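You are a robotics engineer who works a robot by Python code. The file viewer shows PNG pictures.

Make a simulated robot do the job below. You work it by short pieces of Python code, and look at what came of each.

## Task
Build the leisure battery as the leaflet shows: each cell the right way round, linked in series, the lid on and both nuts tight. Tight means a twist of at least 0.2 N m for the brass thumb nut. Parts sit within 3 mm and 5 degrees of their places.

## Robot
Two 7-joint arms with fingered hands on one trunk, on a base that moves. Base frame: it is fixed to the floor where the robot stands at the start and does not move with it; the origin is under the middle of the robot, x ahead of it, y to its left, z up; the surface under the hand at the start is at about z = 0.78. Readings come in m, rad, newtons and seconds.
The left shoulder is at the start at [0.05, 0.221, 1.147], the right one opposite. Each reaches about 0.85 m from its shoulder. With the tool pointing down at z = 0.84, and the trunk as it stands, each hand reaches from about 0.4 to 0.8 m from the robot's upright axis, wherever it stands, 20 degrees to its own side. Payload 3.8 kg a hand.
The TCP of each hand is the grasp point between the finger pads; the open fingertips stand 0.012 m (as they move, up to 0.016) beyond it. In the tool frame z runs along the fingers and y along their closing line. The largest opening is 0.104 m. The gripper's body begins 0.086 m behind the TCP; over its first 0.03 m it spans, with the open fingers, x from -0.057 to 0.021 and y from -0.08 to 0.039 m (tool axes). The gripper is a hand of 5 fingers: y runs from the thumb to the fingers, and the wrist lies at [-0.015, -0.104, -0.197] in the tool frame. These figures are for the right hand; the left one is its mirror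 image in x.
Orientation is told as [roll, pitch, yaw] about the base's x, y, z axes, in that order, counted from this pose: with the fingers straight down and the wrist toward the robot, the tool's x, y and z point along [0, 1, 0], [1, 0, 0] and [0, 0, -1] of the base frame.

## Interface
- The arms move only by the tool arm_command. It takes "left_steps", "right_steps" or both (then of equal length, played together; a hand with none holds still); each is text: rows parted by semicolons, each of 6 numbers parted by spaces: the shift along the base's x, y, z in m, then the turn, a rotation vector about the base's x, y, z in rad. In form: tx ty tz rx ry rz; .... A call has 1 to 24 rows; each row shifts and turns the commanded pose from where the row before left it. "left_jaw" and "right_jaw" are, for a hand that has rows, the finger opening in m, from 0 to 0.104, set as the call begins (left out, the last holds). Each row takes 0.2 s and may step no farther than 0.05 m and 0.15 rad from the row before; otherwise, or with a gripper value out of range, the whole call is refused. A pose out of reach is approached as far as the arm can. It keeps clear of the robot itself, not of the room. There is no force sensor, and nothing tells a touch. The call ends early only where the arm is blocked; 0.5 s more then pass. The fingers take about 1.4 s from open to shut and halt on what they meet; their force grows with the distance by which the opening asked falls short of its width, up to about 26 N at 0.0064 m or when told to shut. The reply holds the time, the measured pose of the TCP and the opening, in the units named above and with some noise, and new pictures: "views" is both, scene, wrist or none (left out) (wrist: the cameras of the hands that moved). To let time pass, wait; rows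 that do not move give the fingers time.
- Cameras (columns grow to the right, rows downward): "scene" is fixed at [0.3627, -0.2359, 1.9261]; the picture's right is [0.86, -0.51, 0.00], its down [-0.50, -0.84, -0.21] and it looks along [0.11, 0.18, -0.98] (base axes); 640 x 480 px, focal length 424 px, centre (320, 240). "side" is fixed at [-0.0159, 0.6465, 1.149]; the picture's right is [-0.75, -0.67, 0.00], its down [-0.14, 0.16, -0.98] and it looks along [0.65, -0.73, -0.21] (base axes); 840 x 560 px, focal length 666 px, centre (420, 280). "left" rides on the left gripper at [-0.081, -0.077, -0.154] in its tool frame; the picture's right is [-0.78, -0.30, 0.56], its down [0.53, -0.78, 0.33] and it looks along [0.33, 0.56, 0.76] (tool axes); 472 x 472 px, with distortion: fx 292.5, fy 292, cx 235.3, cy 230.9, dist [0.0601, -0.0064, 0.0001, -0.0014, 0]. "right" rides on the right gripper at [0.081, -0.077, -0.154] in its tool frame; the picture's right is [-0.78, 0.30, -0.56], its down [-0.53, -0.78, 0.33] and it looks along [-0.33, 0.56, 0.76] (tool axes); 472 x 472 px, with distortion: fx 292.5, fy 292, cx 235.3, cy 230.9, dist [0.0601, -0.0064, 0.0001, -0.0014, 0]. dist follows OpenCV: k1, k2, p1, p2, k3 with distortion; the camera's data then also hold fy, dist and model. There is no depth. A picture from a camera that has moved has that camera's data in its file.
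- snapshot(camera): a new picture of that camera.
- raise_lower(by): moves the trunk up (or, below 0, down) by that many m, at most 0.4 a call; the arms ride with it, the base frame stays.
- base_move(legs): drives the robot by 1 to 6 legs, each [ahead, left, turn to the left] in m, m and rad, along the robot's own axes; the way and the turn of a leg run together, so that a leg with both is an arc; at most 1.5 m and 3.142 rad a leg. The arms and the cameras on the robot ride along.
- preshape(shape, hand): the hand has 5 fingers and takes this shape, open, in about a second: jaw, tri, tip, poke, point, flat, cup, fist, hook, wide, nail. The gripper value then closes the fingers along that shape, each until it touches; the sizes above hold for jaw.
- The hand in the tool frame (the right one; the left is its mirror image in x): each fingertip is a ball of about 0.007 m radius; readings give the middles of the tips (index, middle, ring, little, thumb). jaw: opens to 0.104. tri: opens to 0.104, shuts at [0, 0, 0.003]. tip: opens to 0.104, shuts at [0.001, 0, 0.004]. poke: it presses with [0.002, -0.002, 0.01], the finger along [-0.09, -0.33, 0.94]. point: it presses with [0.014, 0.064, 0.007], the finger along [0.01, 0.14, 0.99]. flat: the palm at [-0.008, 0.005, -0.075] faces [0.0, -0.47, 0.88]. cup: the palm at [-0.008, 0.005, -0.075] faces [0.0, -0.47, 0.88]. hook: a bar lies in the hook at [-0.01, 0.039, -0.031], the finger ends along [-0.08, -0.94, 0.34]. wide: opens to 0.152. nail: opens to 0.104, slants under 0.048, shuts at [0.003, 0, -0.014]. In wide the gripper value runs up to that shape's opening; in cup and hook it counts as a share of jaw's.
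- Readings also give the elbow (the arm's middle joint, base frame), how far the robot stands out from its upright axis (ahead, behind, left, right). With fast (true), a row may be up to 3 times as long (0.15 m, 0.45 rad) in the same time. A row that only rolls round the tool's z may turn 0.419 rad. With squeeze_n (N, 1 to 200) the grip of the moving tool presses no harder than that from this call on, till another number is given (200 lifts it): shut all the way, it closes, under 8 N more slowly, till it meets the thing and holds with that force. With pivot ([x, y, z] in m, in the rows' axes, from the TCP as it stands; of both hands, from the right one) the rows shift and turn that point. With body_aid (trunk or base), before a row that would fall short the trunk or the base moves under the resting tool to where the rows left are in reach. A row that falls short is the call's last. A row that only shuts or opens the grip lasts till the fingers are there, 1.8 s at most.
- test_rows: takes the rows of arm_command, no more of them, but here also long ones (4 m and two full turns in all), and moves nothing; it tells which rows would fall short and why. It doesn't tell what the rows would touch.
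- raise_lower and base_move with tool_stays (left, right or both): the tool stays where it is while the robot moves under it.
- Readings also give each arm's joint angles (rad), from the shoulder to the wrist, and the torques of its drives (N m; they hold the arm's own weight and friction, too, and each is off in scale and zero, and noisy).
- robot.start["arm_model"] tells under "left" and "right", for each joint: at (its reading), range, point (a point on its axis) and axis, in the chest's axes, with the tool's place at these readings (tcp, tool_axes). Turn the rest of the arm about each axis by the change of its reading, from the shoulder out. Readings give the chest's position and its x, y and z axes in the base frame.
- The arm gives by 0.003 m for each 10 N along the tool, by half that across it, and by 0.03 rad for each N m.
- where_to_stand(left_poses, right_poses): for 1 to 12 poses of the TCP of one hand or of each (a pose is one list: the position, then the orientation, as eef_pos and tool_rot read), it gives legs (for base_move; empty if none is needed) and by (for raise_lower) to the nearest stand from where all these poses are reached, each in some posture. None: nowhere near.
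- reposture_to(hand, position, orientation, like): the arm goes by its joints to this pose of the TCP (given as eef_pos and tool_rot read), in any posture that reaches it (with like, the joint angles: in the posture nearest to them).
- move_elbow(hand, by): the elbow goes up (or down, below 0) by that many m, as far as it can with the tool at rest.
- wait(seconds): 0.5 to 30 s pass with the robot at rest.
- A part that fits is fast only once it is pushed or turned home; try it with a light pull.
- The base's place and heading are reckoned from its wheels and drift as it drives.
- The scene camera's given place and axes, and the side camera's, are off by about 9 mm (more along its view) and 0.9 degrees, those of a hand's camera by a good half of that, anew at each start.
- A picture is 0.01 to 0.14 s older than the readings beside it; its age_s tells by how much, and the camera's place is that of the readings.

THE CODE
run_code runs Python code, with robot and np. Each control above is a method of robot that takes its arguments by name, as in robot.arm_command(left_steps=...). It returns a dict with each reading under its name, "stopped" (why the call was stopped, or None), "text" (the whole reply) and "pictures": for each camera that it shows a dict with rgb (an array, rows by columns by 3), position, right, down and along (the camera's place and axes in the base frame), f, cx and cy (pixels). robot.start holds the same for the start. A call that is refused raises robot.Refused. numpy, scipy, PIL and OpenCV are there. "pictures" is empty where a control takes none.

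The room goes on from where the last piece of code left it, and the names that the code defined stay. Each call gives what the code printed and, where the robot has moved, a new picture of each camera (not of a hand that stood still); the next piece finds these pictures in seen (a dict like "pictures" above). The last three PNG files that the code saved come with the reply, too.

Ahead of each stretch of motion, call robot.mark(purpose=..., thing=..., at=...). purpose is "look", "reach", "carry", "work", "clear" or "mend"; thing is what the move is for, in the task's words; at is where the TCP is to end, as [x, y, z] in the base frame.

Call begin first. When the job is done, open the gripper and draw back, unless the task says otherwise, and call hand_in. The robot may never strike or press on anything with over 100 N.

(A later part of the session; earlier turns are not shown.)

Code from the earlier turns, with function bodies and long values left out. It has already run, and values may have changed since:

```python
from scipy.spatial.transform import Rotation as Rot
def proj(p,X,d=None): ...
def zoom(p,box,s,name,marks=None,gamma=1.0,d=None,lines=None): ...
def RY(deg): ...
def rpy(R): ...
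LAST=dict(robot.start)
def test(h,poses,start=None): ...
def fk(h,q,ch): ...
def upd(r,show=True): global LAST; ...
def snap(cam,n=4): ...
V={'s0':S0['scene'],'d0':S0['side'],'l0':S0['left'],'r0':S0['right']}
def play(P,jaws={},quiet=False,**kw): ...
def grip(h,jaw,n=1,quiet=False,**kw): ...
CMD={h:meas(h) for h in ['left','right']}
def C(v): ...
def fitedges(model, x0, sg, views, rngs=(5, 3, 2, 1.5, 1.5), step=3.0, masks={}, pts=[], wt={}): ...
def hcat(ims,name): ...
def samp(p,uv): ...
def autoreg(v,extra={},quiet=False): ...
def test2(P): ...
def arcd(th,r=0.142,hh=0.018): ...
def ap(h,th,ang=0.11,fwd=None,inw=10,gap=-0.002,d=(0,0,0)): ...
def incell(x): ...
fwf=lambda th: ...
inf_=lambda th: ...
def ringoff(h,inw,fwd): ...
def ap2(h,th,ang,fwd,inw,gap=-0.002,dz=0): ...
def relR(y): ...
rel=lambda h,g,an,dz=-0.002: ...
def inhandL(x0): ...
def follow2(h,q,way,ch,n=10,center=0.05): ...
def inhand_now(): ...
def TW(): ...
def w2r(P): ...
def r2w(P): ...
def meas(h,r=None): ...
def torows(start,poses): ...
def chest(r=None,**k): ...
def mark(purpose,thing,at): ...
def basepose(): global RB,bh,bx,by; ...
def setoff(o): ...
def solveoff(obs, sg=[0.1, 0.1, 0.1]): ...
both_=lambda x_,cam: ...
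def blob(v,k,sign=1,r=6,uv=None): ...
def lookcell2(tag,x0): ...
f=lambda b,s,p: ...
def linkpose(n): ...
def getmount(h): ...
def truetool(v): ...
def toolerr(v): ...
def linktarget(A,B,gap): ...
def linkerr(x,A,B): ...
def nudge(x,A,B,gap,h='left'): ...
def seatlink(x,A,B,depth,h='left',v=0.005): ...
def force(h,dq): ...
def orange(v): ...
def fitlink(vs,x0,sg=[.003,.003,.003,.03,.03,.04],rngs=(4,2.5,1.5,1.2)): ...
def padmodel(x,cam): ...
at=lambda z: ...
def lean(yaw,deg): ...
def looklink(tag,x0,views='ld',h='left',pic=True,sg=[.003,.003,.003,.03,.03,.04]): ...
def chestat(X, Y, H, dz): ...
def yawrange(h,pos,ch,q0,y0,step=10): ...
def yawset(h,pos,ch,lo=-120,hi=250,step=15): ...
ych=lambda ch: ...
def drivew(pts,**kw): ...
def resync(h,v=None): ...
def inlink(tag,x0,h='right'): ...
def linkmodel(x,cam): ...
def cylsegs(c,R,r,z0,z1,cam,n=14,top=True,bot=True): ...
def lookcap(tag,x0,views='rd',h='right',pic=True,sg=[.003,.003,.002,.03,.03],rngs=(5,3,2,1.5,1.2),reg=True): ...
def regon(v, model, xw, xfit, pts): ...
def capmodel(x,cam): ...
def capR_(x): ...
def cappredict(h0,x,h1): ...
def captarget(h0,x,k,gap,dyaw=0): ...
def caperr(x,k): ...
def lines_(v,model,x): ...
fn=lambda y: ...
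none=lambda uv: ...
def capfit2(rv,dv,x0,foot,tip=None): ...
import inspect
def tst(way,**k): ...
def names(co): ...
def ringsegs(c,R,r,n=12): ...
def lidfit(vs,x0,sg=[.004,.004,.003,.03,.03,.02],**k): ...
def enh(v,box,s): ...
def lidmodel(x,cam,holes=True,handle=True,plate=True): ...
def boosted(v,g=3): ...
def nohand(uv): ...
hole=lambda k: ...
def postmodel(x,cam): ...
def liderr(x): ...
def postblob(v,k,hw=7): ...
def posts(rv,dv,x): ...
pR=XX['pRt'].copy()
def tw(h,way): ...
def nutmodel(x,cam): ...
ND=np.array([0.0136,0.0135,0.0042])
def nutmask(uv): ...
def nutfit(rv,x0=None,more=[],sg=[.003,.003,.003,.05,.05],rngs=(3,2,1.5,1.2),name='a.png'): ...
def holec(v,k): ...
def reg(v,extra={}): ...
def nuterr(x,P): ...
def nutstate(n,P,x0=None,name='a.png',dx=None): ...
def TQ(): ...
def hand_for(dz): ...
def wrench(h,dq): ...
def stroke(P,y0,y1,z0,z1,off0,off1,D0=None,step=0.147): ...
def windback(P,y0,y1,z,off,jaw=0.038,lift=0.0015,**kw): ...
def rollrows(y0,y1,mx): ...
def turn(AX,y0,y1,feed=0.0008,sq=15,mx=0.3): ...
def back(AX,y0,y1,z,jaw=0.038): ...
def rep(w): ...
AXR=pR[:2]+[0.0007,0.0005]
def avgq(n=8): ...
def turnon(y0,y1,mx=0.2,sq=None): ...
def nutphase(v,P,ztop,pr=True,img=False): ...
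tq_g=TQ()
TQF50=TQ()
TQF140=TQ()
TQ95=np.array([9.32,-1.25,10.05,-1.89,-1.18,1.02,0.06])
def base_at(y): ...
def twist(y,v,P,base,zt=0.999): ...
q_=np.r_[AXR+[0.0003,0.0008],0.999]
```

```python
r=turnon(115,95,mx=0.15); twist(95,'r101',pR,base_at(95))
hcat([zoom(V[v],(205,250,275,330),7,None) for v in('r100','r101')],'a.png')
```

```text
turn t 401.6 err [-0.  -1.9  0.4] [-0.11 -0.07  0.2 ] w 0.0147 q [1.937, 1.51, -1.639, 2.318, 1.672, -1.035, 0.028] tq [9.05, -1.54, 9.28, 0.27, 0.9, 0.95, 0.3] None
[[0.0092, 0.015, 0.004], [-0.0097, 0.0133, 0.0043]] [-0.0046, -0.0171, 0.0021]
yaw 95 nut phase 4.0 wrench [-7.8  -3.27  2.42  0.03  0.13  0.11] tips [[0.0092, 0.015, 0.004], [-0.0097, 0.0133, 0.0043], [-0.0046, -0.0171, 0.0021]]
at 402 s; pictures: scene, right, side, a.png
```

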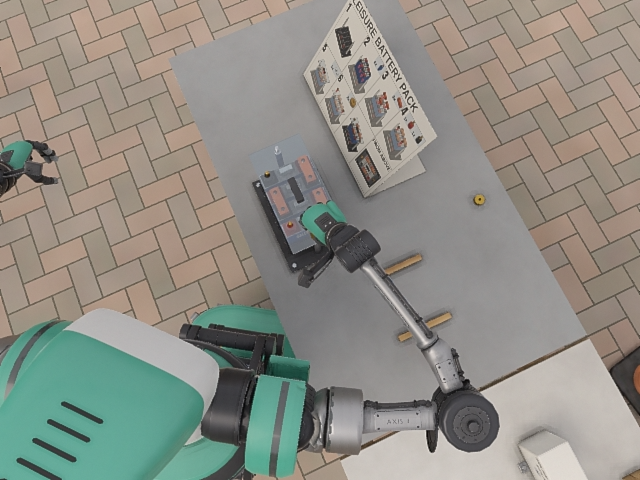

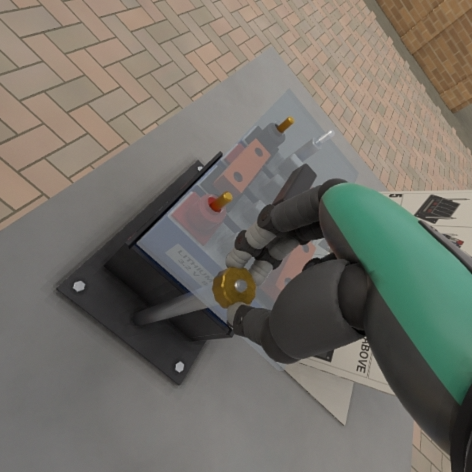

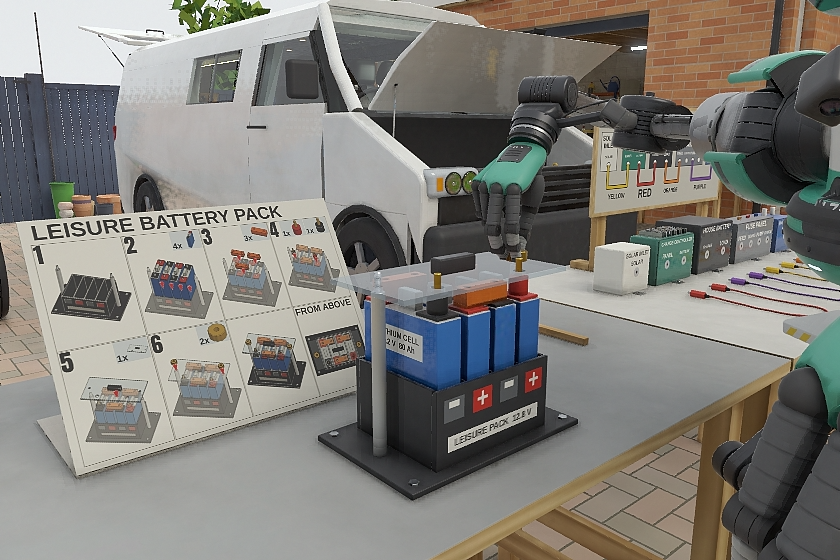

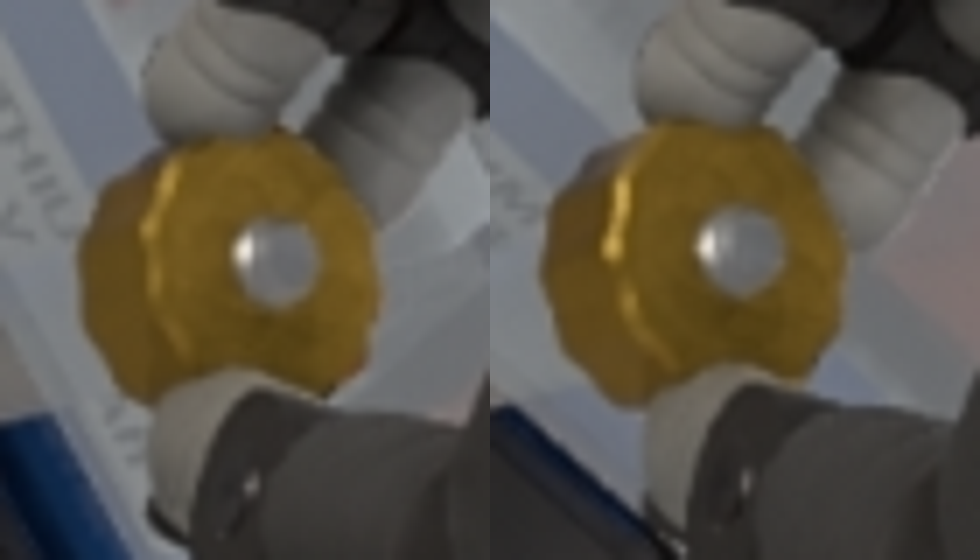

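```python
DAT=[ # q, tq, label
([1.077,0.853,-0.489,2.014,1.726,-1.672,-0.443],[13.53,4.19,7.04,1.53,0.74,0.53,0.15],'f'),
([0.876,0.92,-0.504,2.066,1.644,-1.532,-0.552],[12.67,6.28,7.69,2.35,0.82,0.48,0.13],'f'),
([0.475,1.684,-0.661,1.625,2.185,-1.623,-2.232],[7.29,16.91,8.01,0.13,1.08,-0.5,0.18],'f'),
([0.442,1.583,-0.686,1.56,2.103,-1.576,-2.264],[7.2,17.29,7.88,0.69,1.15,-0.53,0.14],'f'),
([0.972,1.745,-1.246,2.061,2.194,-1.037,-1.559],[5.91,10.48,7.79,1.31,1.14,-0.03,0.11],'f'),
([0.92,1.679,-1.295,2.007,2.162,-0.96,-1.606],[6.15,10.94,7.53,1.56,1.07,-0.1,0.1],'f'),
([0.946,1.73,-1.25,2.051,2.183,-1.012,-1.571],[6.9,10.99,8.33,1.33,1.39,-0.23,0.17],'f'),
([1.822,0.894,-1.497,1.667,2.255,-2.009,-1.923],[14.93,0.68,9.12,0.31,1.14,-0.31,0.17],'f'),
([1.805,0.89,-1.497,1.662,2.253,-2.0,-1.93],[15.04,-0.23,8.74,0.34,1.34,-0.22,0.11],'f'),
([1.778,0.902,-1.499,1.679,2.224,-1.972,-1.943],[15.43,-0.25,8.22,-0.09,1.06,-0.45,0.14],'f'),
([1.916,0.84,-1.674,1.679,2.224,-2.012,-2.187],[15.99,-0.43,8.52,-0.37,0.94,-0.54,0.1],'f'),
([1.915,0.866,-1.686,1.67,2.255,-1.955,-2.087],[15.45,-0.86,8.61,-0.49,1.09,-0.55,0.17],'f'),
([1.913,0.871,-1.672,1.677,2.253,-1.958,-2.08],[15.51,-0.86,8.34,-0.48,1.01,-0.54,0.17],'f'),
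([1.944,0.871,-1.707,1.679,2.267,-1.948,-2.096],[15.13,-1.04,8.31,-0.63,1.01,-0.58,0.16],'f'),
([1.937,0.871,-1.707,1.684,2.262,-1.943,-2.091],[15.79,-0.81,8.27,-0.21,1.04,-0.51,0.17],'f'),
([1.946,0.867,-1.719,1.679,2.264,-1.943,-2.096],[15.77,-0.88,8.92,-0.39,1.02,-0.42,0.11],'f'),
([1.962,0.867,-1.74,1.681,2.274,-1.934,-2.108],[14.83,-1.14,8.56,-0.27,0.98,-0.59,0.16],'f'),
([2.047,1.403,-1.71,2.503,1.18,-1.351,1.143],[8.66,-2.35,7.51,-0.66,-0.73,0.18,0.13],'f'),
([1.932,1.332,-1.67,2.016,2.182,-1.253,-0.951],[11.08,-0.69,8.84,0.14,0.96,0.35,0.17],'f'),
([1.775,1.487,-1.419,2.477,1.299,-1.213,0.784],[6.16,1.18,6.31,-0.19,-0.32,-0.26,0.07],'g'),
([1.813,1.403,-1.475,2.503,1.164,-1.384,1.138],[10.21,0.97,8.79,-1.74,-1.66,-0.33,0.11],'g'),
([2.082,1.401,-1.73,2.505,1.19,-1.358,1.143],[9.0,-1.2,7.85,-1.61,-1.8,-0.07,0.12],'g'),
([2.101,1.407,-1.752,2.505,1.19,-1.347,1.143],[8.03,-2.23,7.76,-1.54,-1.01,-0.25,0.07],'g'),
([2.028,1.403,-1.688,2.505,1.178,-1.354,1.147],[8.75,-1.22,8.39,-0.68,-1.16,0.29,0.16],'g'),
([2.133,1.405,-1.785,2.506,1.189,-1.342,1.15],[8.43,-2.89,7.87,-1.17,-0.8,0.21,0.11],'g'),
([2.149,1.401,-1.803,2.501,1.196,-1.339,1.147],[8.89,-3.24,8.62,-1.29,-1.12,0.39,0.12],'g'),
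([2.142,1.401,-1.798,2.508,1.185,-1.344,1.161],[9.44,-2.75,9.22,-1.71,-1.56,0.07,0.15],'g'),
([2.049,1.335,-1.777,2.023,2.203,-1.243,-0.951],[11.86,-1.18,9.92,-1.82,-0.24,1.07,0.02],'g'),
([2.065,1.517,-1.74,2.327,1.691,-1.044,0.037],[9.32,-1.25,10.05,-1.89,-1.18,1.02,0.06],'g'),
([2.047,1.403,-1.714,2.508,1.169,-1.346,1.154],[9.63,-0.4,8.96,-2.97,-2.56,-0.72,0.1],'T1'),
([1.93,1.33,-1.672,2.012,2.178,-1.25,-0.951],[10.7,-0.43,9.01,-0.34,1.17,0.28,0.12],'g'),
([1.937,1.452,-1.658,2.185,1.95,-1.084,-0.461],[10.46,-0.59,9.73,-1.01,0.01,1.14,0.21],'T2'),
([1.937,1.51,-1.639,2.318,1.672,-1.035,0.028],[9.05,-1.54,9.28,0.27,0.9,0.95,0.3],'T3')]
CHN=chest()
def wristM(q,tq):
    x,Q,pts,axs=fk('right',q,CHN); return Q.T@np.linalg.solve(axs[4:],np.array(tq[4:])),Q.T@(x-pts[5]),np.linalg.inv(axs[4:]@Q)
for q_,t_,l_ in DAT:
    M_,r_,Ai=wristM(q_,t_); r_=r_+[0,0,0.004]; rh=r_/np.linalg.norm(r_)
    print(l_,'Mw',M_.round(2),'S %.3f'%(M_@rh/rh[2]),'coef',(rh@Ai/rh[2]).round(2))
```

```text
f Mw [-0.8   0.46 -0.16] S 0.021 coef [-0.2   0.01  1.09]
f Mw [-0.84  0.43 -0.16] S -0.001 coef [-0.2   0.03  1.12]
f Mw [-1.17 -0.11  0.31] S 0.164 coef [0.06 0.19 1.11]
f Mw [-1.22 -0.18  0.31] S 0.125 coef [0.06 0.19 1.11]
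f Mw [-1.26  0.1   0.06] S 0.020 coef [-0.09  0.19  1.16]
f Mw [-1.24  0.11  0.05] S 0.008 coef [-0.08  0.19  1.16]
f Mw [-1.53  0.29 -0.  ] S 0.031 coef [-0.09  0.19  1.16]
f Mw [-1.36 -0.03  0.24] S 0.119 coef [-0.01  0.2   1.11]
f Mw [-1.5  -0.2   0.29] S 0.071 coef [-0.    0.2   1.11]
f Mw [-1.29  0.07  0.12] S 0.063 coef [-0.    0.2   1.11]
f Mw [-1.2  -0.09  0.19] S 0.056 coef [0.05 0.2  1.13]
f Mw [-1.35 -0.01  0.22] S 0.113 coef [0.03 0.2  1.12]
f Mw [-1.28  0.03  0.19] S 0.111 coef [0.03 0.2  1.12]
f Mw [-1.29  0.04  0.17] S 0.095 coef [0.03 0.2  1.12]
f Mw [-1.28 -0.01  0.22] S 0.120 coef [0.03 0.2  1.12]
f Mw [-1.2  -0.1   0.21] S 0.071 coef [0.03 0.2  1.12]
f Mw [-1.25  0.05  0.16] S 0.095 coef [0.03 0.2  1.12]
f Mw [-0.78 -0.05  0.2 ] S 0.116 coef [-0.01 -0.2   1.11]
f Mw [-0.98  0.32 -0.03] S 0.065 coef [-0.18  0.11  1.17]
g Mw [-0.08 -0.31  0.32] S 0.155 coef [-0.09 -0.18  1.14]
g Mw [-1.41 -0.75  0.7 ] S 0.207 coef [-0.01 -0.2   1.11]
g Mw [-1.67 -0.6   0.6 ] S 0.166 coef [-0.01 -0.2   1.11]
g Mw [-0.85 -0.49  0.46] S 0.139 coef [-0.01 -0.2   1.11]
g Mw [-1.23 -0.09  0.27] S 0.131 coef [-0.01 -0.2   1.11]
g Mw [-0.86 -0.06  0.18] S 0.087 coef [-0.01 -0.2   1.11]
g Mw [-1.24 -0.03  0.17] S 0.066 coef [-0.01 -0.2   1.11]
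g Mw [-1.53 -0.38  0.47] S 0.163 coef [-0.01 -0.2   1.11]
g Mw [-0.41 -0.8   0.63] S 0.183 coef [-0.18  0.11  1.17]
g Mw [-1.07 -1.05  0.87] S 0.242 coef [-0.21 -0.08  1.22]
T1 Mw [-2.13 -1.32  1.12] S 0.277 coef [-0.01 -0.2   1.11]
g Mw [-1.13  0.44 -0.18] S -0.039 coef [-0.18  0.11  1.17]
T2 Mw [-0.98 -0.35  0.53] S 0.272 coef [-0.23  0.02  1.22]
T3 Mw [-0.93  0.9  -0.3 ] S 0.097 coef [-0.22 -0.08  1.22]
at 402 s; pictures: none, as the robot has not moved
```

```python
def turnshift(AX,y0,y1,s0,s1,z,step=0.147):
    n=int(np.ceil(abs(np.radians(y1-y0))/step)); P_=[]
    for t in np.linspace(0,1,n+1)[1:]:
        Rz=RY(y0+(y1-y0)*t); P_.append((np.r_[AX,z]+Rz@(np.array(s0)*(1-t)+np.array(s1)*t),Rz))
    t=test('right',P_).split('\n')[0]
    if 'short' in t: print(t); raise RuntimeError
    mark('work','brass thumb nut',P_[-1][0])
    r=play({'right':P_},{'right':0.0},quiet=True); rep('turn'); return r
def look(v,P,zt=0.999):
    V[v]=snap('right',4); ph=nutphase(v,P,zt,pr=False); tp,tR=truetool(v)
    x,inf=fitedges(nutmodel,np.r_[P[:2],zt,0,0],[.003,.003,.0003,.001,.001],[v],rngs=(4,3,2,1.5),step=1.2,masks={v:nutmask})
    M_,r_,Ai=wristM(LAST['right_joint angles'],LAST['right_joint torques']); r_=r_+[0,0,0.004]; rh=r_/np.linalg.norm(r_); S_=M_@rh/rh[2]
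    print(v,'phase',ph,'nut in hand',(tR.T@(x[:3]-tp)*1000).round(1),'Mw',M_.round(2),'S %.3f'%S_,'twist %.3f'%(S_-0.085+0.15*M_[1]),'tips',(np.array(LAST['right_fingertips'])[[0,1,4]]*1000).round(1).tolist())
r=turnshift(AXR+[0.0003,0.0008],95,70,[0,0,0],[0.004,0,0],0.999); look('r102',pR)
hcat([zoom(V[v],(205,250,275,330),7,None) for v in('r101','r102')],'a.png')
```

```text
turn t 402.7 err [ 7.3 -3.7 -0.3] [0.22 0.1  0.27] w 0.0147 q [1.927, 1.501, -1.609, 2.449, 1.332, -1.143, 0.67] tq [7.54, -5.68, 7.93, 4.11, 3.19, 2.4, 0.68] None
r102 phase 25.9 nut in hand [ 4.  -0.9  1.1] Mw [ 0.1   3.6  -1.86] S 0.015 twist 0.470 tips [[9.0, 17.1, 3.8], [-9.4, 11.2, 3.0], [-6.4, -16.8, 1.7]]
at 403 s; pictures: scene, right, side, a.png
```

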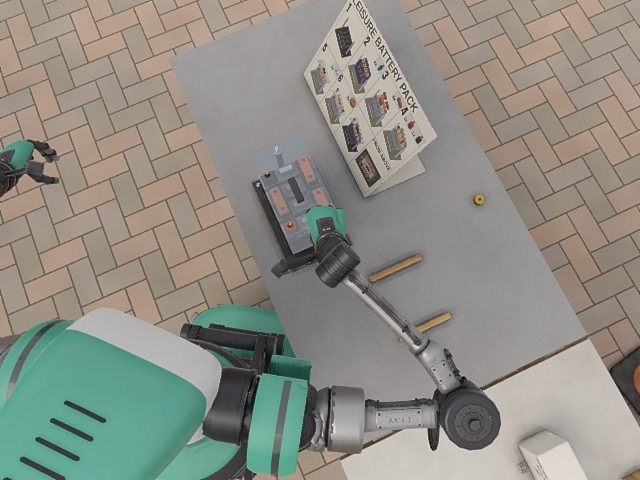

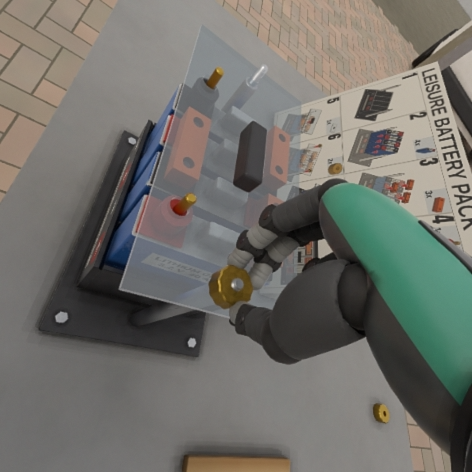

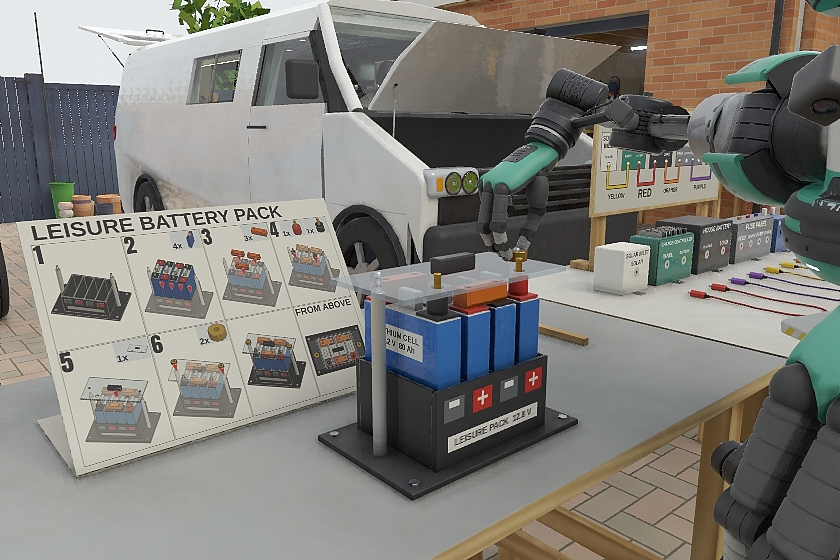

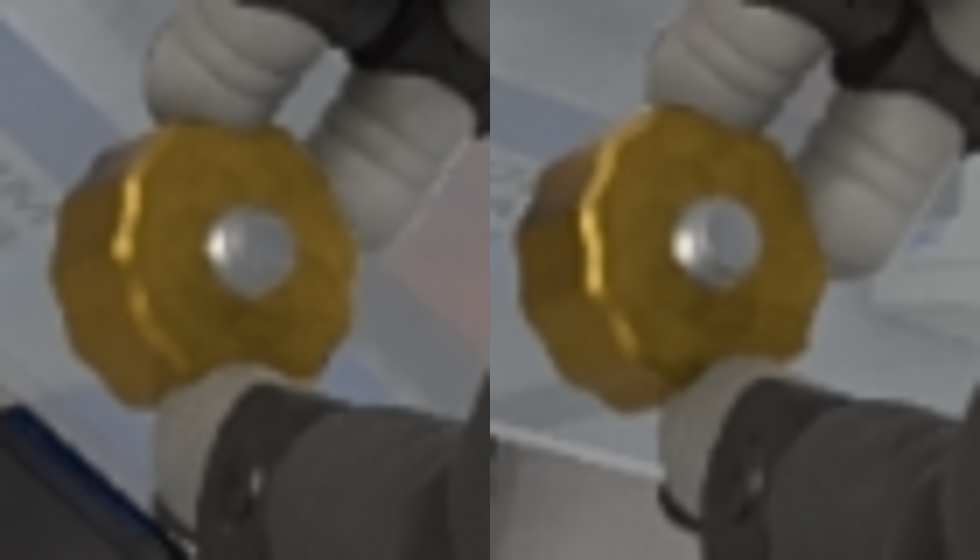

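```python
mark('reach','brass thumb nut',np.r_[AXR,0.9992])
q_=np.r_[AXR+[0.0003,0.0008],0.9993]
P_=[(q_,RY(70))]*2+[(q_,RY(y)) for y in rollrows(70,140,0.41)[:-1]]+[(np.r_[q_[:2],0.999]+RY(140)@[0.0035,0,0],RY(140))]
r=play({'right':P_},{'right':0.042},quiet=True); rep('back'); look('r103',pR)
r=grip('right',0.0,1,quiet=True); rep('close'); look('r104',pR)
AXT=AXR+[0.0003,0.0008]
r=turnshift(AXT,140,115,[0.0035,0,0],[0.0035,0,0],0.999); look('r105',pR)
hcat([zoom(V[v],(205,250,275,330),6,None) for v in('r103','r104','r105')],'a.png')
```

```text
back t 404.4 err [-0.6 -2.9 -0.2] [ 0.05 -0.12  0.35] w 0.0423 q [1.969, 1.34, -1.703, 2.03, 2.187, -1.248, -0.951] tq [10.4, -2.22, 9.04, -0.4, 1.05, 0.23, 0.18] None
r103 phase 24.9 nut in hand [-4.4  0.2  2.7] Mw [-0.99  0.44 -0.11] S 0.047 twist 0.029 tips [[9.3, 28.0, 3.9], [-7.8, 27.8, 4.7], [-1.1, -30.2, 2.4]]
close t 405.9 err [-2.  -2.   0.2] [-0.15 -0.18  0.17] w 0.0205 q [1.969, 1.34, -1.703, 2.032, 2.185, -1.248, -0.946] tq [10.99, -0.75, 9.37, -0.54, 0.76, 0.5, 0.06] None
r104 phase 24.9 nut in hand [-5.1  0.8  3.5] Mw [-0.93  0.08  0.02] S -0.012 twist -0.086 tips [[7.9, 13.1, 3.8], [-8.4, 17.3, 4.0], [1.6, -18.2, 2.9]]
turn t 407.0 err [-3.7 -4.9 -0.6] [-0.1   0.08  0.59] w 0.015 q [1.977, 1.466, -1.689, 2.208, 1.948, -1.082, -0.452] tq [11.25, -0.56, 10.83, -3.14, -1.54, 1.8, 0.07] None
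r105 phase 25.4 nut in hand [-9.4  3.2  5.2] Mw [-0.84 -1.87  1.49] S 0.463 twist 0.098 tips [[8.2, 10.4, 2.6], [-8.2, 18.4, 5.9], [-4.1, -18.0, 2.6]]
at 407 s; pictures: scene, right, left, side, a.png
```

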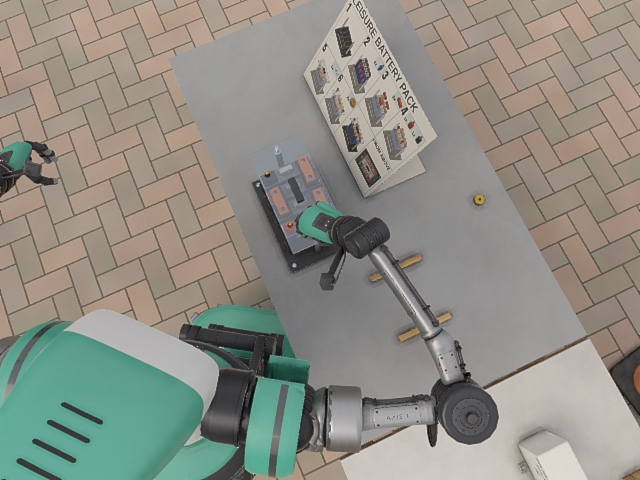

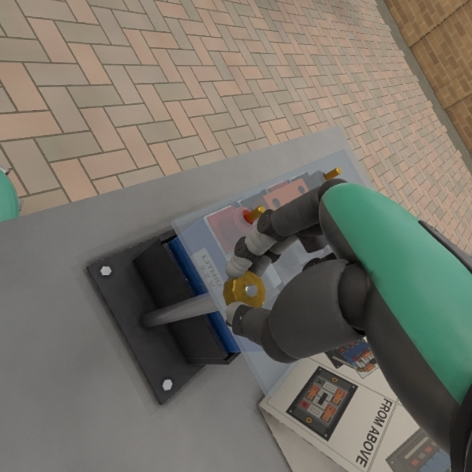

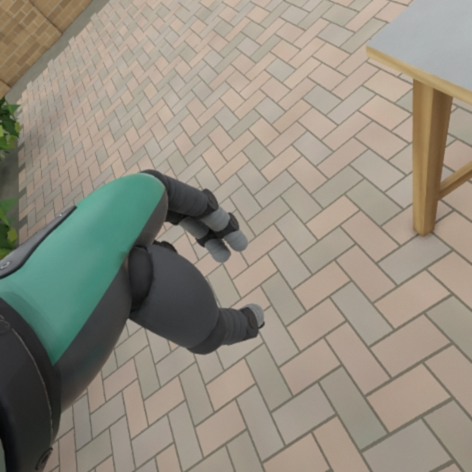

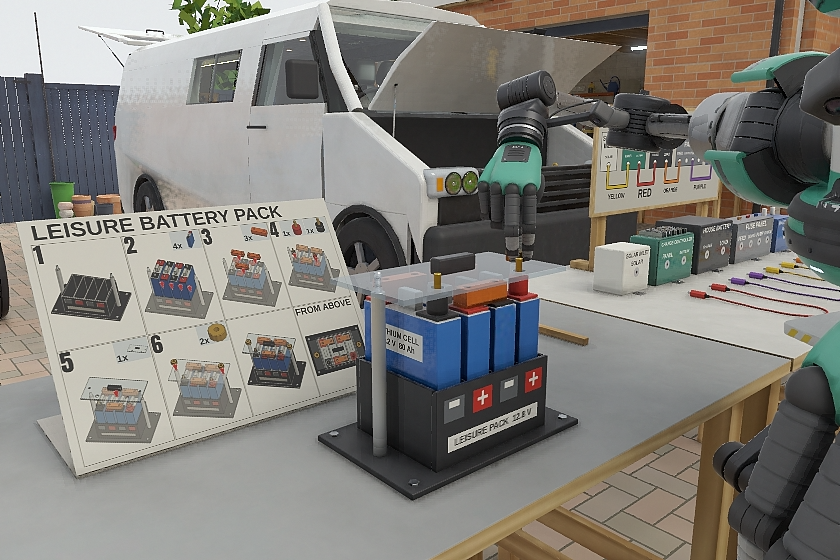

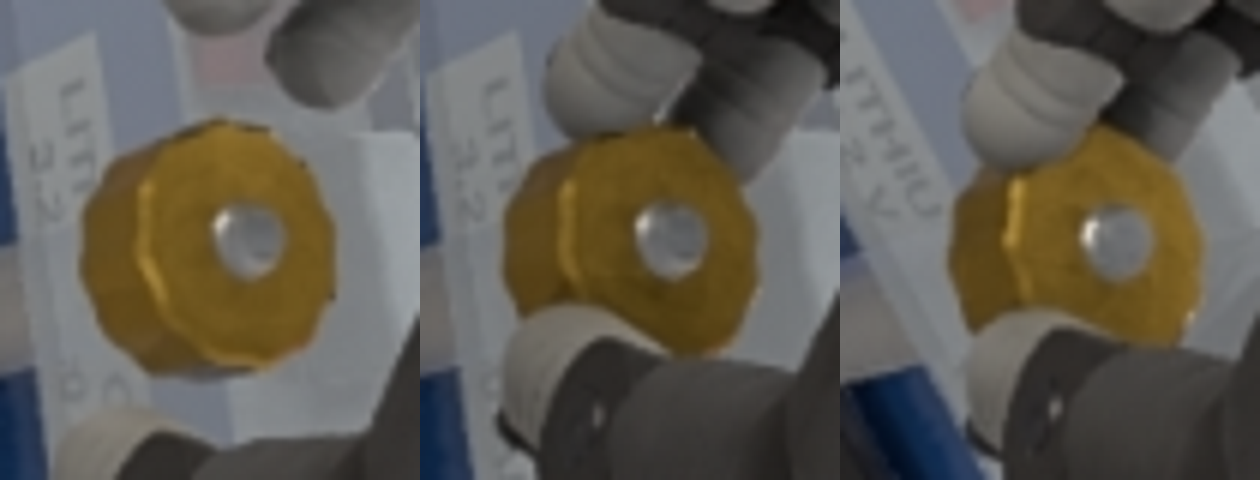

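```python
r=turnshift(AXT,115,100,[0.0035,0,0],[0.0045,0,0],0.999); look('r106',pR)
hcat([zoom(V[v],(205,250,275,330),7,None) for v in('r105','r106')],'a.png')
```

```text
turn t 407.9 err [-7.4  2.  -1. ] [-0.26  0.48  0.75] w 0.0103 q [1.977, 1.503, -1.676, 2.309, 1.751, -1.033, -0.08] tq [9.47, 3.61, 9.54, -4.61, -3.22, -0.77, -0.19] None
r106 phase 29.7 nut in hand [-9.7 -4.2 -0.6] Mw [ 1.06 -2.96  1.99] S 0.536 twist 0.007 tips [[7.7, 6.2, 2.1], [-6.6, 12.3, 2.6], [9.3, 3.7, -4.1]]
at 408 s; pictures: scene, right, left, side, a.png
```

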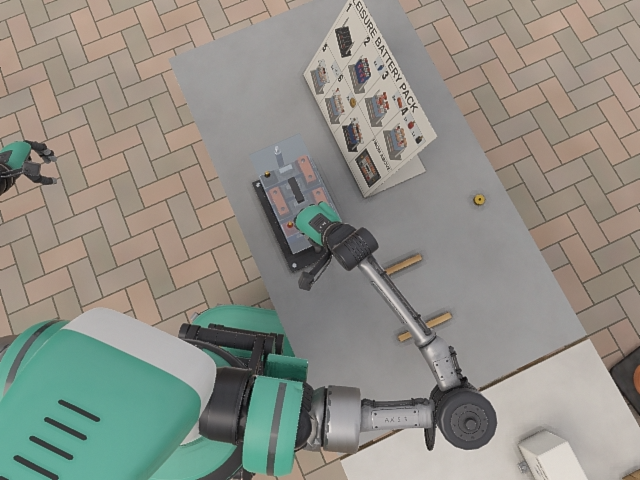

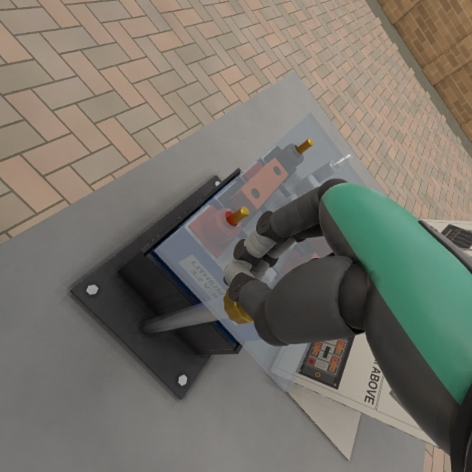

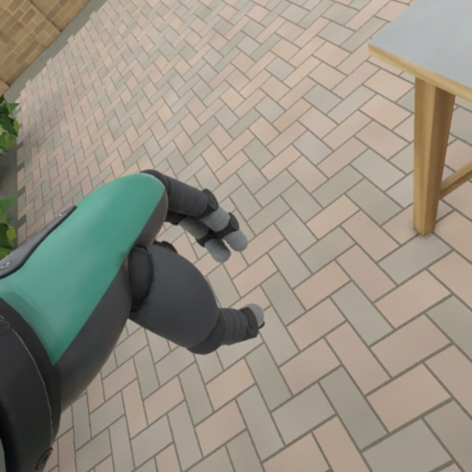

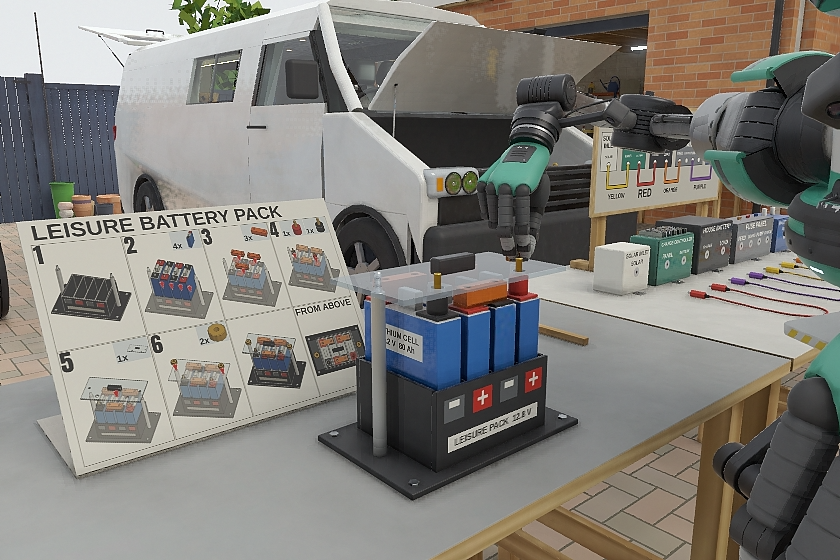

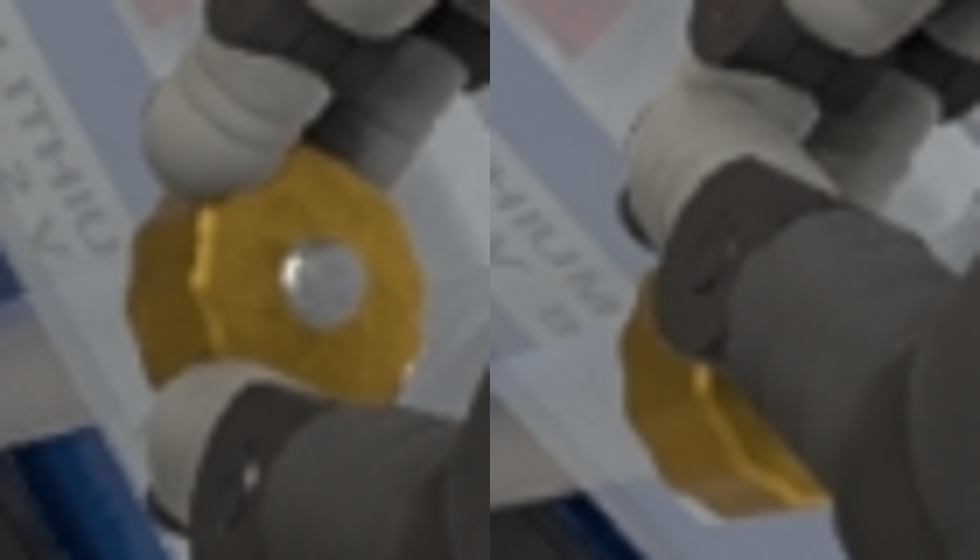

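```python
pm_,Rm_=meas('right'); Rg=RY(100)
mark('mend','brass thumb nut',np.r_[pm_[:2],1.014])
q1_=np.r_[pm_[:2],0.9995]+Rg@[0.001,0.001,0]
r=play({'right':[(q1_,Rg),(q1_+[0,0,0.006],Rg),(q1_+[0,0,0.015],Rg)]},{'right':0.008},quiet=True); rep('lift'); print(LAST['right_fingertips'])
P_=[(np.r_[q1_[:2]*(1-t)+AXT*t,1.0145],RY(100+40*t)) for t in np.linspace(0,1,6)[1:]]
r=play({'right':P_},{'right':0.042},quiet=True); rep('back'); print(LAST['right_fingertips'])
V['r107']=snap('right',6); V['d107']=snap('side',6); reg('r107'); toolerr('r107'); nutphase('r107',pR,0.999)
hcat([zoom(V['r107'],(185,250,275,340),7,None),zoom(V['d107'],(480,220,555,290),9,None)],'a.png')
```

```text
lift t 409.1 err [-1.  -2.4 -1. ] [-0.35 -0.    0.01] w 0.0082 q [1.997, 1.484, -1.639, 2.313, 1.759, -1.073, -0.037] tq [8.82, -2.3, 8.13, -0.5, 0.3, 0.58, 0.16] None
[[0.0085, 0.0116, 0.0043], [-0.009, 0.0113, 0.0032], [-0.0251, -0.0078, -0.0557], [-0.036, -0.0092, -0.0625], [-0.0004, -0.0126, 0.0033]]
back t 410.6 err [-0.3 -1.1 -0.6] [-0.03 -0.12  0.35] w 0.0411 q [1.916, 1.321, -1.616, 2.004, 2.187, -1.285, -0.934] tq [10.77, -1.68, 9.05, -0.37, 1.07, 0.25, 0.16] None
[[0.0095, 0.0283, 0.0043], [-0.0094, 0.0285, 0.004], [-0.0252, -0.0061, -0.0547], [-0.0361, -0.0092, -0.0616], [0.0001, -0.0288, 0.0029]]
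r107 reg [-0.3  1.3 -0.8  3.8  0.7 -0.2] {'bC': 0.2, 'bD': 0.1, 'h5': 0.1}
r107 true-cmd mm [-0.8 -0.4 -0.2] deg [ 0.16 -0.07  0.43]
r107 hand yaw 140.4 {10: (16.0, 0.11), 11: (10.4, 0.04), 12: (25.0, 0.18), 14: (5.7, 0.09), 16: (5.8, 0.03)} 105
at 411 s; pictures: scene, right, side, a.png
```

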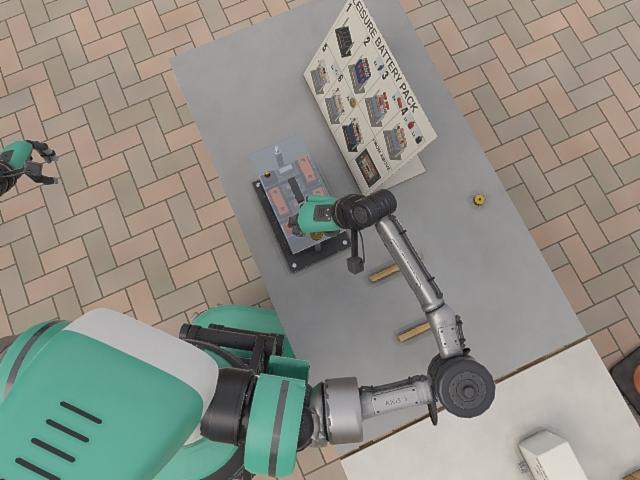

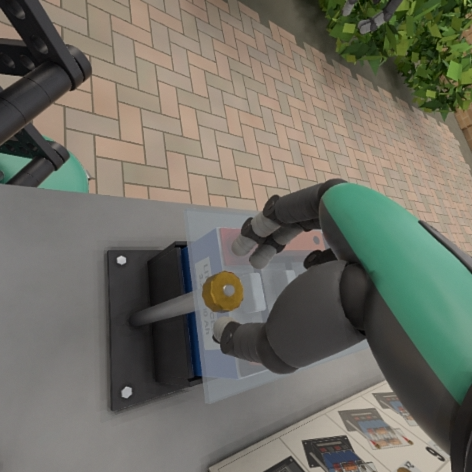

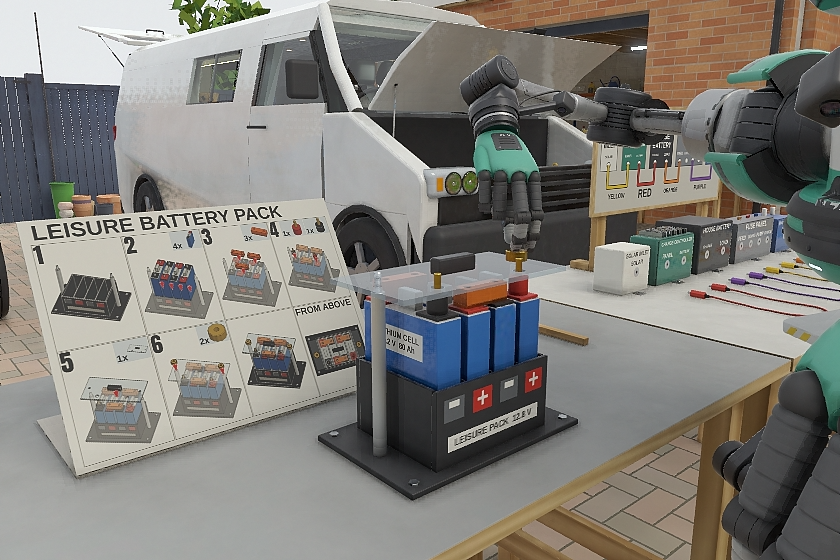

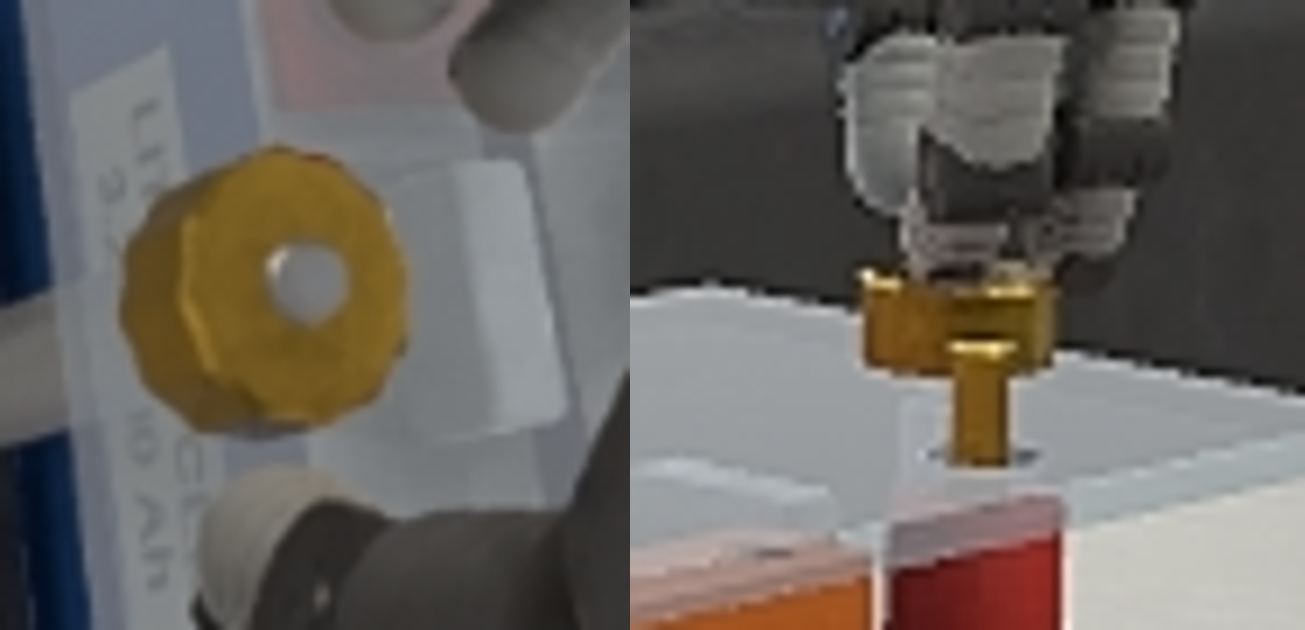

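```python
def RG(y,tilt=-3): return RY(y)@Rot.from_euler('x',np.radians(tilt)).as_matrix()
def gpose(AX,y,z,s,tilt=-3): return (np.r_[AX,z]+RY(y)@np.array([s[0],s[1],0]),RG(y,tilt))
def gturn(AX,y0,y1,z,s0,s1,tilt=-3,step=0.147,**kw):
    n=int(np.ceil(abs(np.radians(y1-y0))/step)); P_=[gpose(AX,y0+(y1-y0)*t,z,np.array(s0)*(1-t)+np.array(s1)*t,tilt) for t in np.linspace(0,1,n+1)[1:]]
    t=test('right',P_).split('\n')[0]
    if 'short' in t: print(t); raise RuntimeError
    mark('work','brass thumb nut',P_[-1][0])
    r=play({'right':P_},{'right':0.0},quiet=True,**kw); rep('turn'); return r
def look(v,P,zt=0.999):
    V[v]=snap('right',4); O=autoreg(v,{k:t for k in ['h1','h2','h3','h4','h5','h6'] for t in [holec(v,k)] if t is not None},quiet=True); ph=nutphase(v,P,zt,pr=False); tp,tR=truetool(v)
    nh=tR.T@(np.r_[P[:2],zt]-tp)
    M_,r_,Ai=wristM(LAST['right_joint angles'],LAST['right_joint torques']); r_=r_+nh*[1,1,0]+[0,0,0.004]; rh=r_/np.linalg.norm(r_); S_=M_@rh/rh[2]
    print(v,len(O),'phase',ph,'nut top in hand',(nh*1000).round(1),'Mw',M_.round(2),'S %.3f'%S_,'yaw err %.2f'%np.degrees(Rot.from_matrix(tR@CMD['right'][1].T).as_rotvec()[2]),'tips',(np.array(LAST['right_fingertips'])[[0,1,4]]*1000).round(1).tolist())
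ZG=0.9977; sx=[0.0015,0]
mark('reach','brass thumb nut',np.r_[AXT,ZG])
tqa=TQ()
r=play({'right':[gpose(AXT,140,z,sx) for z in(1.007,1.001,ZG)]},{'right':0.038},quiet=True); rep('down'); look('r108',pR); print(force('right',TQ()-tqa))
r=grip('right',0.0,1,quiet=True); rep('close'); look('r109',pR); print(force('right',TQ()-tqa))
V['d109']=snap('side',4)
hcat([zoom(V['r109'],(205,250,275,330),7,None),zoom(V['d109'],(480,220,555,290),8,None)],'a.png')
```

```text
down t 411.7 err [-1. -2.  1.] [-0.29 -0.08  0.24] w 0.0376 q [1.869, 1.353, -1.625, 2.009, 2.213, -1.239, -0.993] tq [9.84, -1.32, 7.52, 0.29, 0.71, -0.01, 0.15] None
r108 2 phase 24.9 nut top in hand [-1.5 -0.9  0.3] Mw [-0.58  0.4  -0.12] S 0.053 yaw err 0.34 tips [[9.0, 25.5, 4.1], [-8.6, 25.9, 3.7], [-1.0, -25.7, 3.1]]
[-0.2 -0.6 -3.3]
close t 413.2 err [-0.7 -2.3  0.8] [-0.22  0.01  0.35] w 0.0162 q [1.869, 1.353, -1.625, 2.009, 2.215, -1.239, -0.995] tq [8.94, -0.63, 7.65, 0.17, 0.95, 0.37, 0.07] None
r109 2 phase 25.7 nut top in hand [-1.7 -0.5  0.2] Mw [-1.02  0.22 -0.08] S -0.033 yaw err 0.42 tips [[9.0, 13.9, 3.9], [-8.2, 16.6, 4.2], [-0.6, -18.1, 2.6]]
[-0.2  0.8 -4.2]
at 413 s; pictures: scene, right, side, a.png
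```

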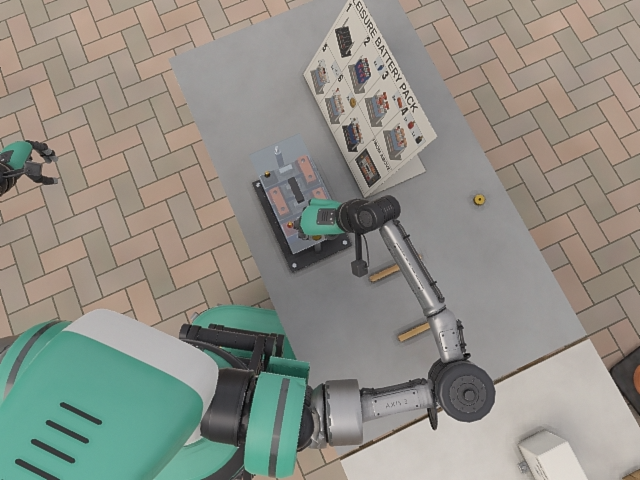

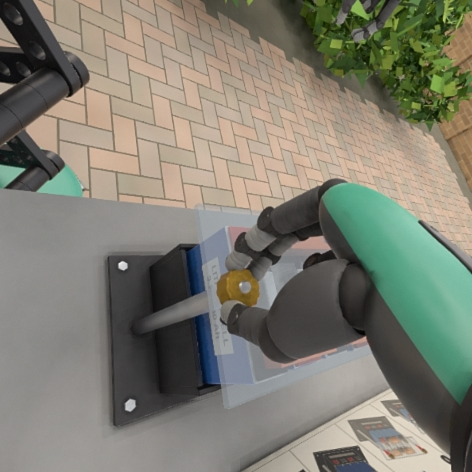

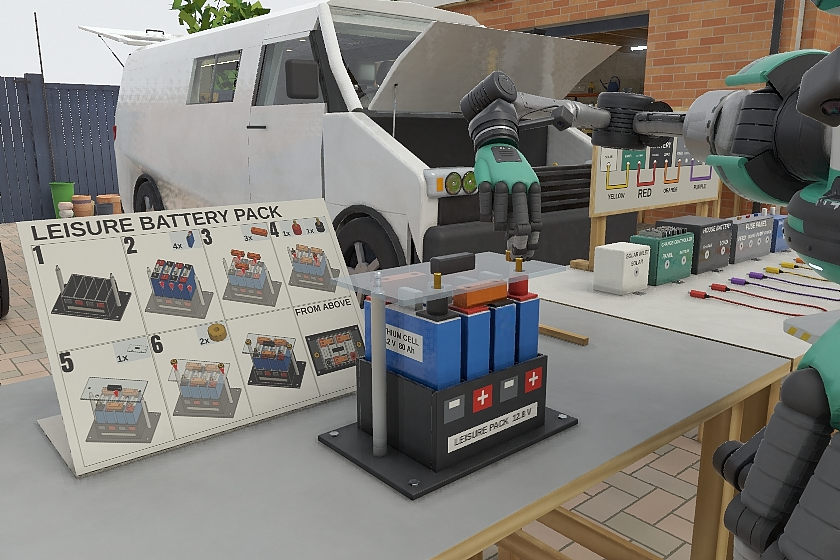

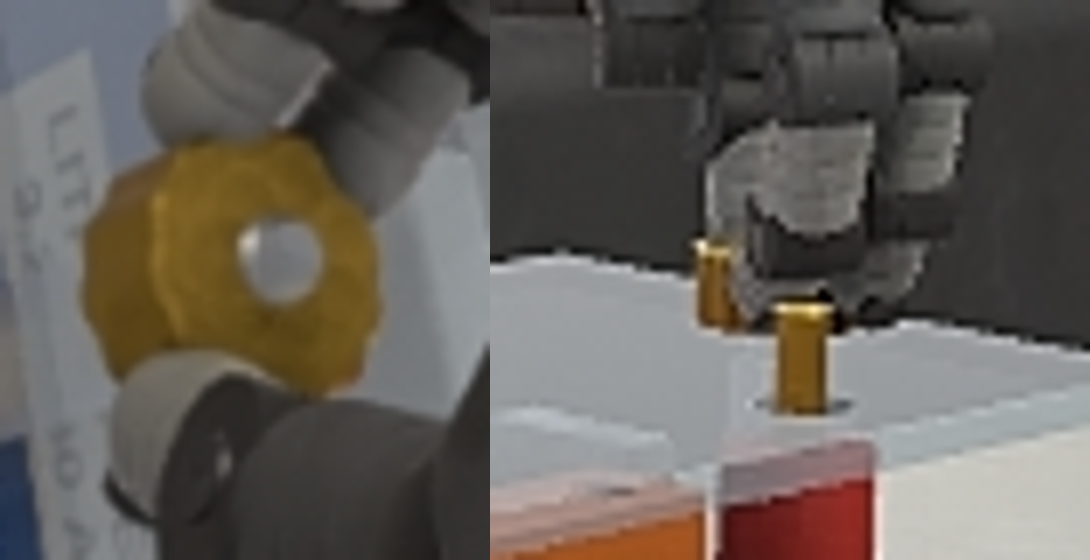

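```python
r=gturn(AXT,140,116,ZG,sx,sx); look('r110',pR)
hcat([zoom(V[v],(205,250,275,330),7,None) for v in('r109','r110')],'a.png')
```

```text
turn t 414.3 err [-3.2 -2.9 -0.3] [-0.2  -0.03  1.14] w 0.0144 q [1.873, 1.487, -1.609, 2.196, 1.986, -1.047, -0.531] tq [9.87, -0.26, 9.42, -1.56, -0.42, 1.52, 0.13] None
r110 2 phase 23.9 nut top in hand [-4.2 -0.6 -0.2] Mw [-1.03 -0.92  0.86] S 0.327 yaw err 0.95 tips [[10.3, 9.1, 2.8], [-9.6, 16.9, 4.3], [-2.9, -17.8, 2.8]]
at 414 s; pictures: scene, right, side, a.png
```

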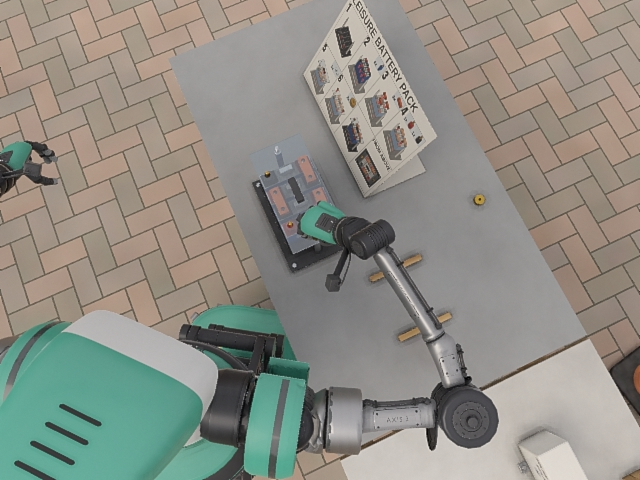

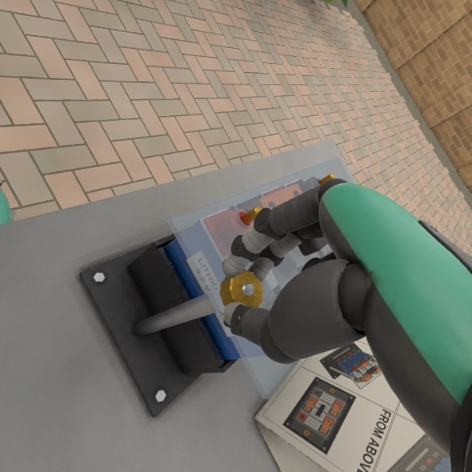

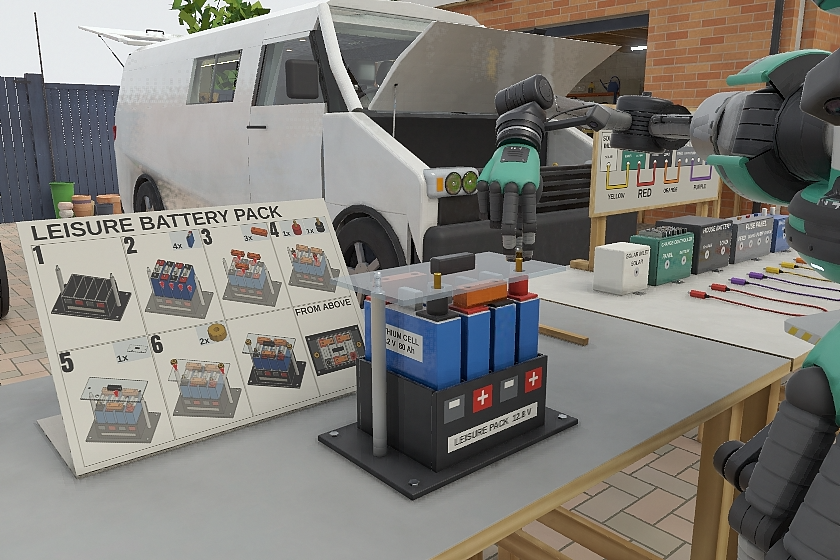

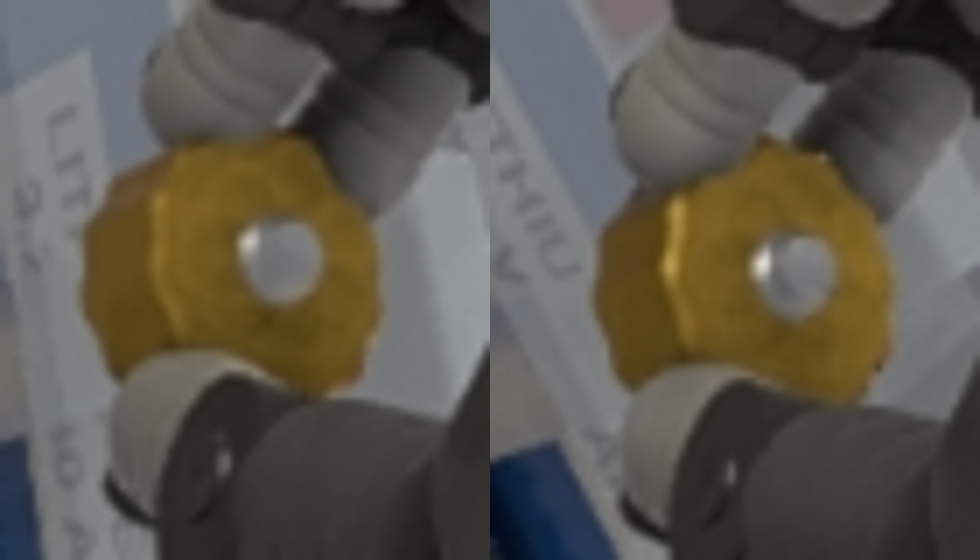

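```python
r=gturn(AXT,116,104,ZG,sx,[0.001,0],step=0.11); look('r111',pR)
hcat([zoom(V[v],(205,250,275,330),7,None) for v in('r110','r111')],'a.png')
```

```text
turn t 415.2 err [-5.9 -4.1  0.4] [-0.34  0.09  1.12] w 0.0135 q [1.869, 1.532, -1.597, 2.285, 1.824, -0.993, -0.244] tq [9.69, 0.73, 9.54, -3.21, -2.05, 1.78, 0.12] None
r111 4 phase 24.8 nut top in hand [-5.9  0.6 -0.2] Mw [-1.12 -2.23  1.83] S 0.616 yaw err 1.19 tips [[9.4, 9.9, 2.7], [-5.4, 18.1, 4.9], [-4.8, -17.6, 1.9]]
at 415 s; pictures: scene, right, side, a.png
```

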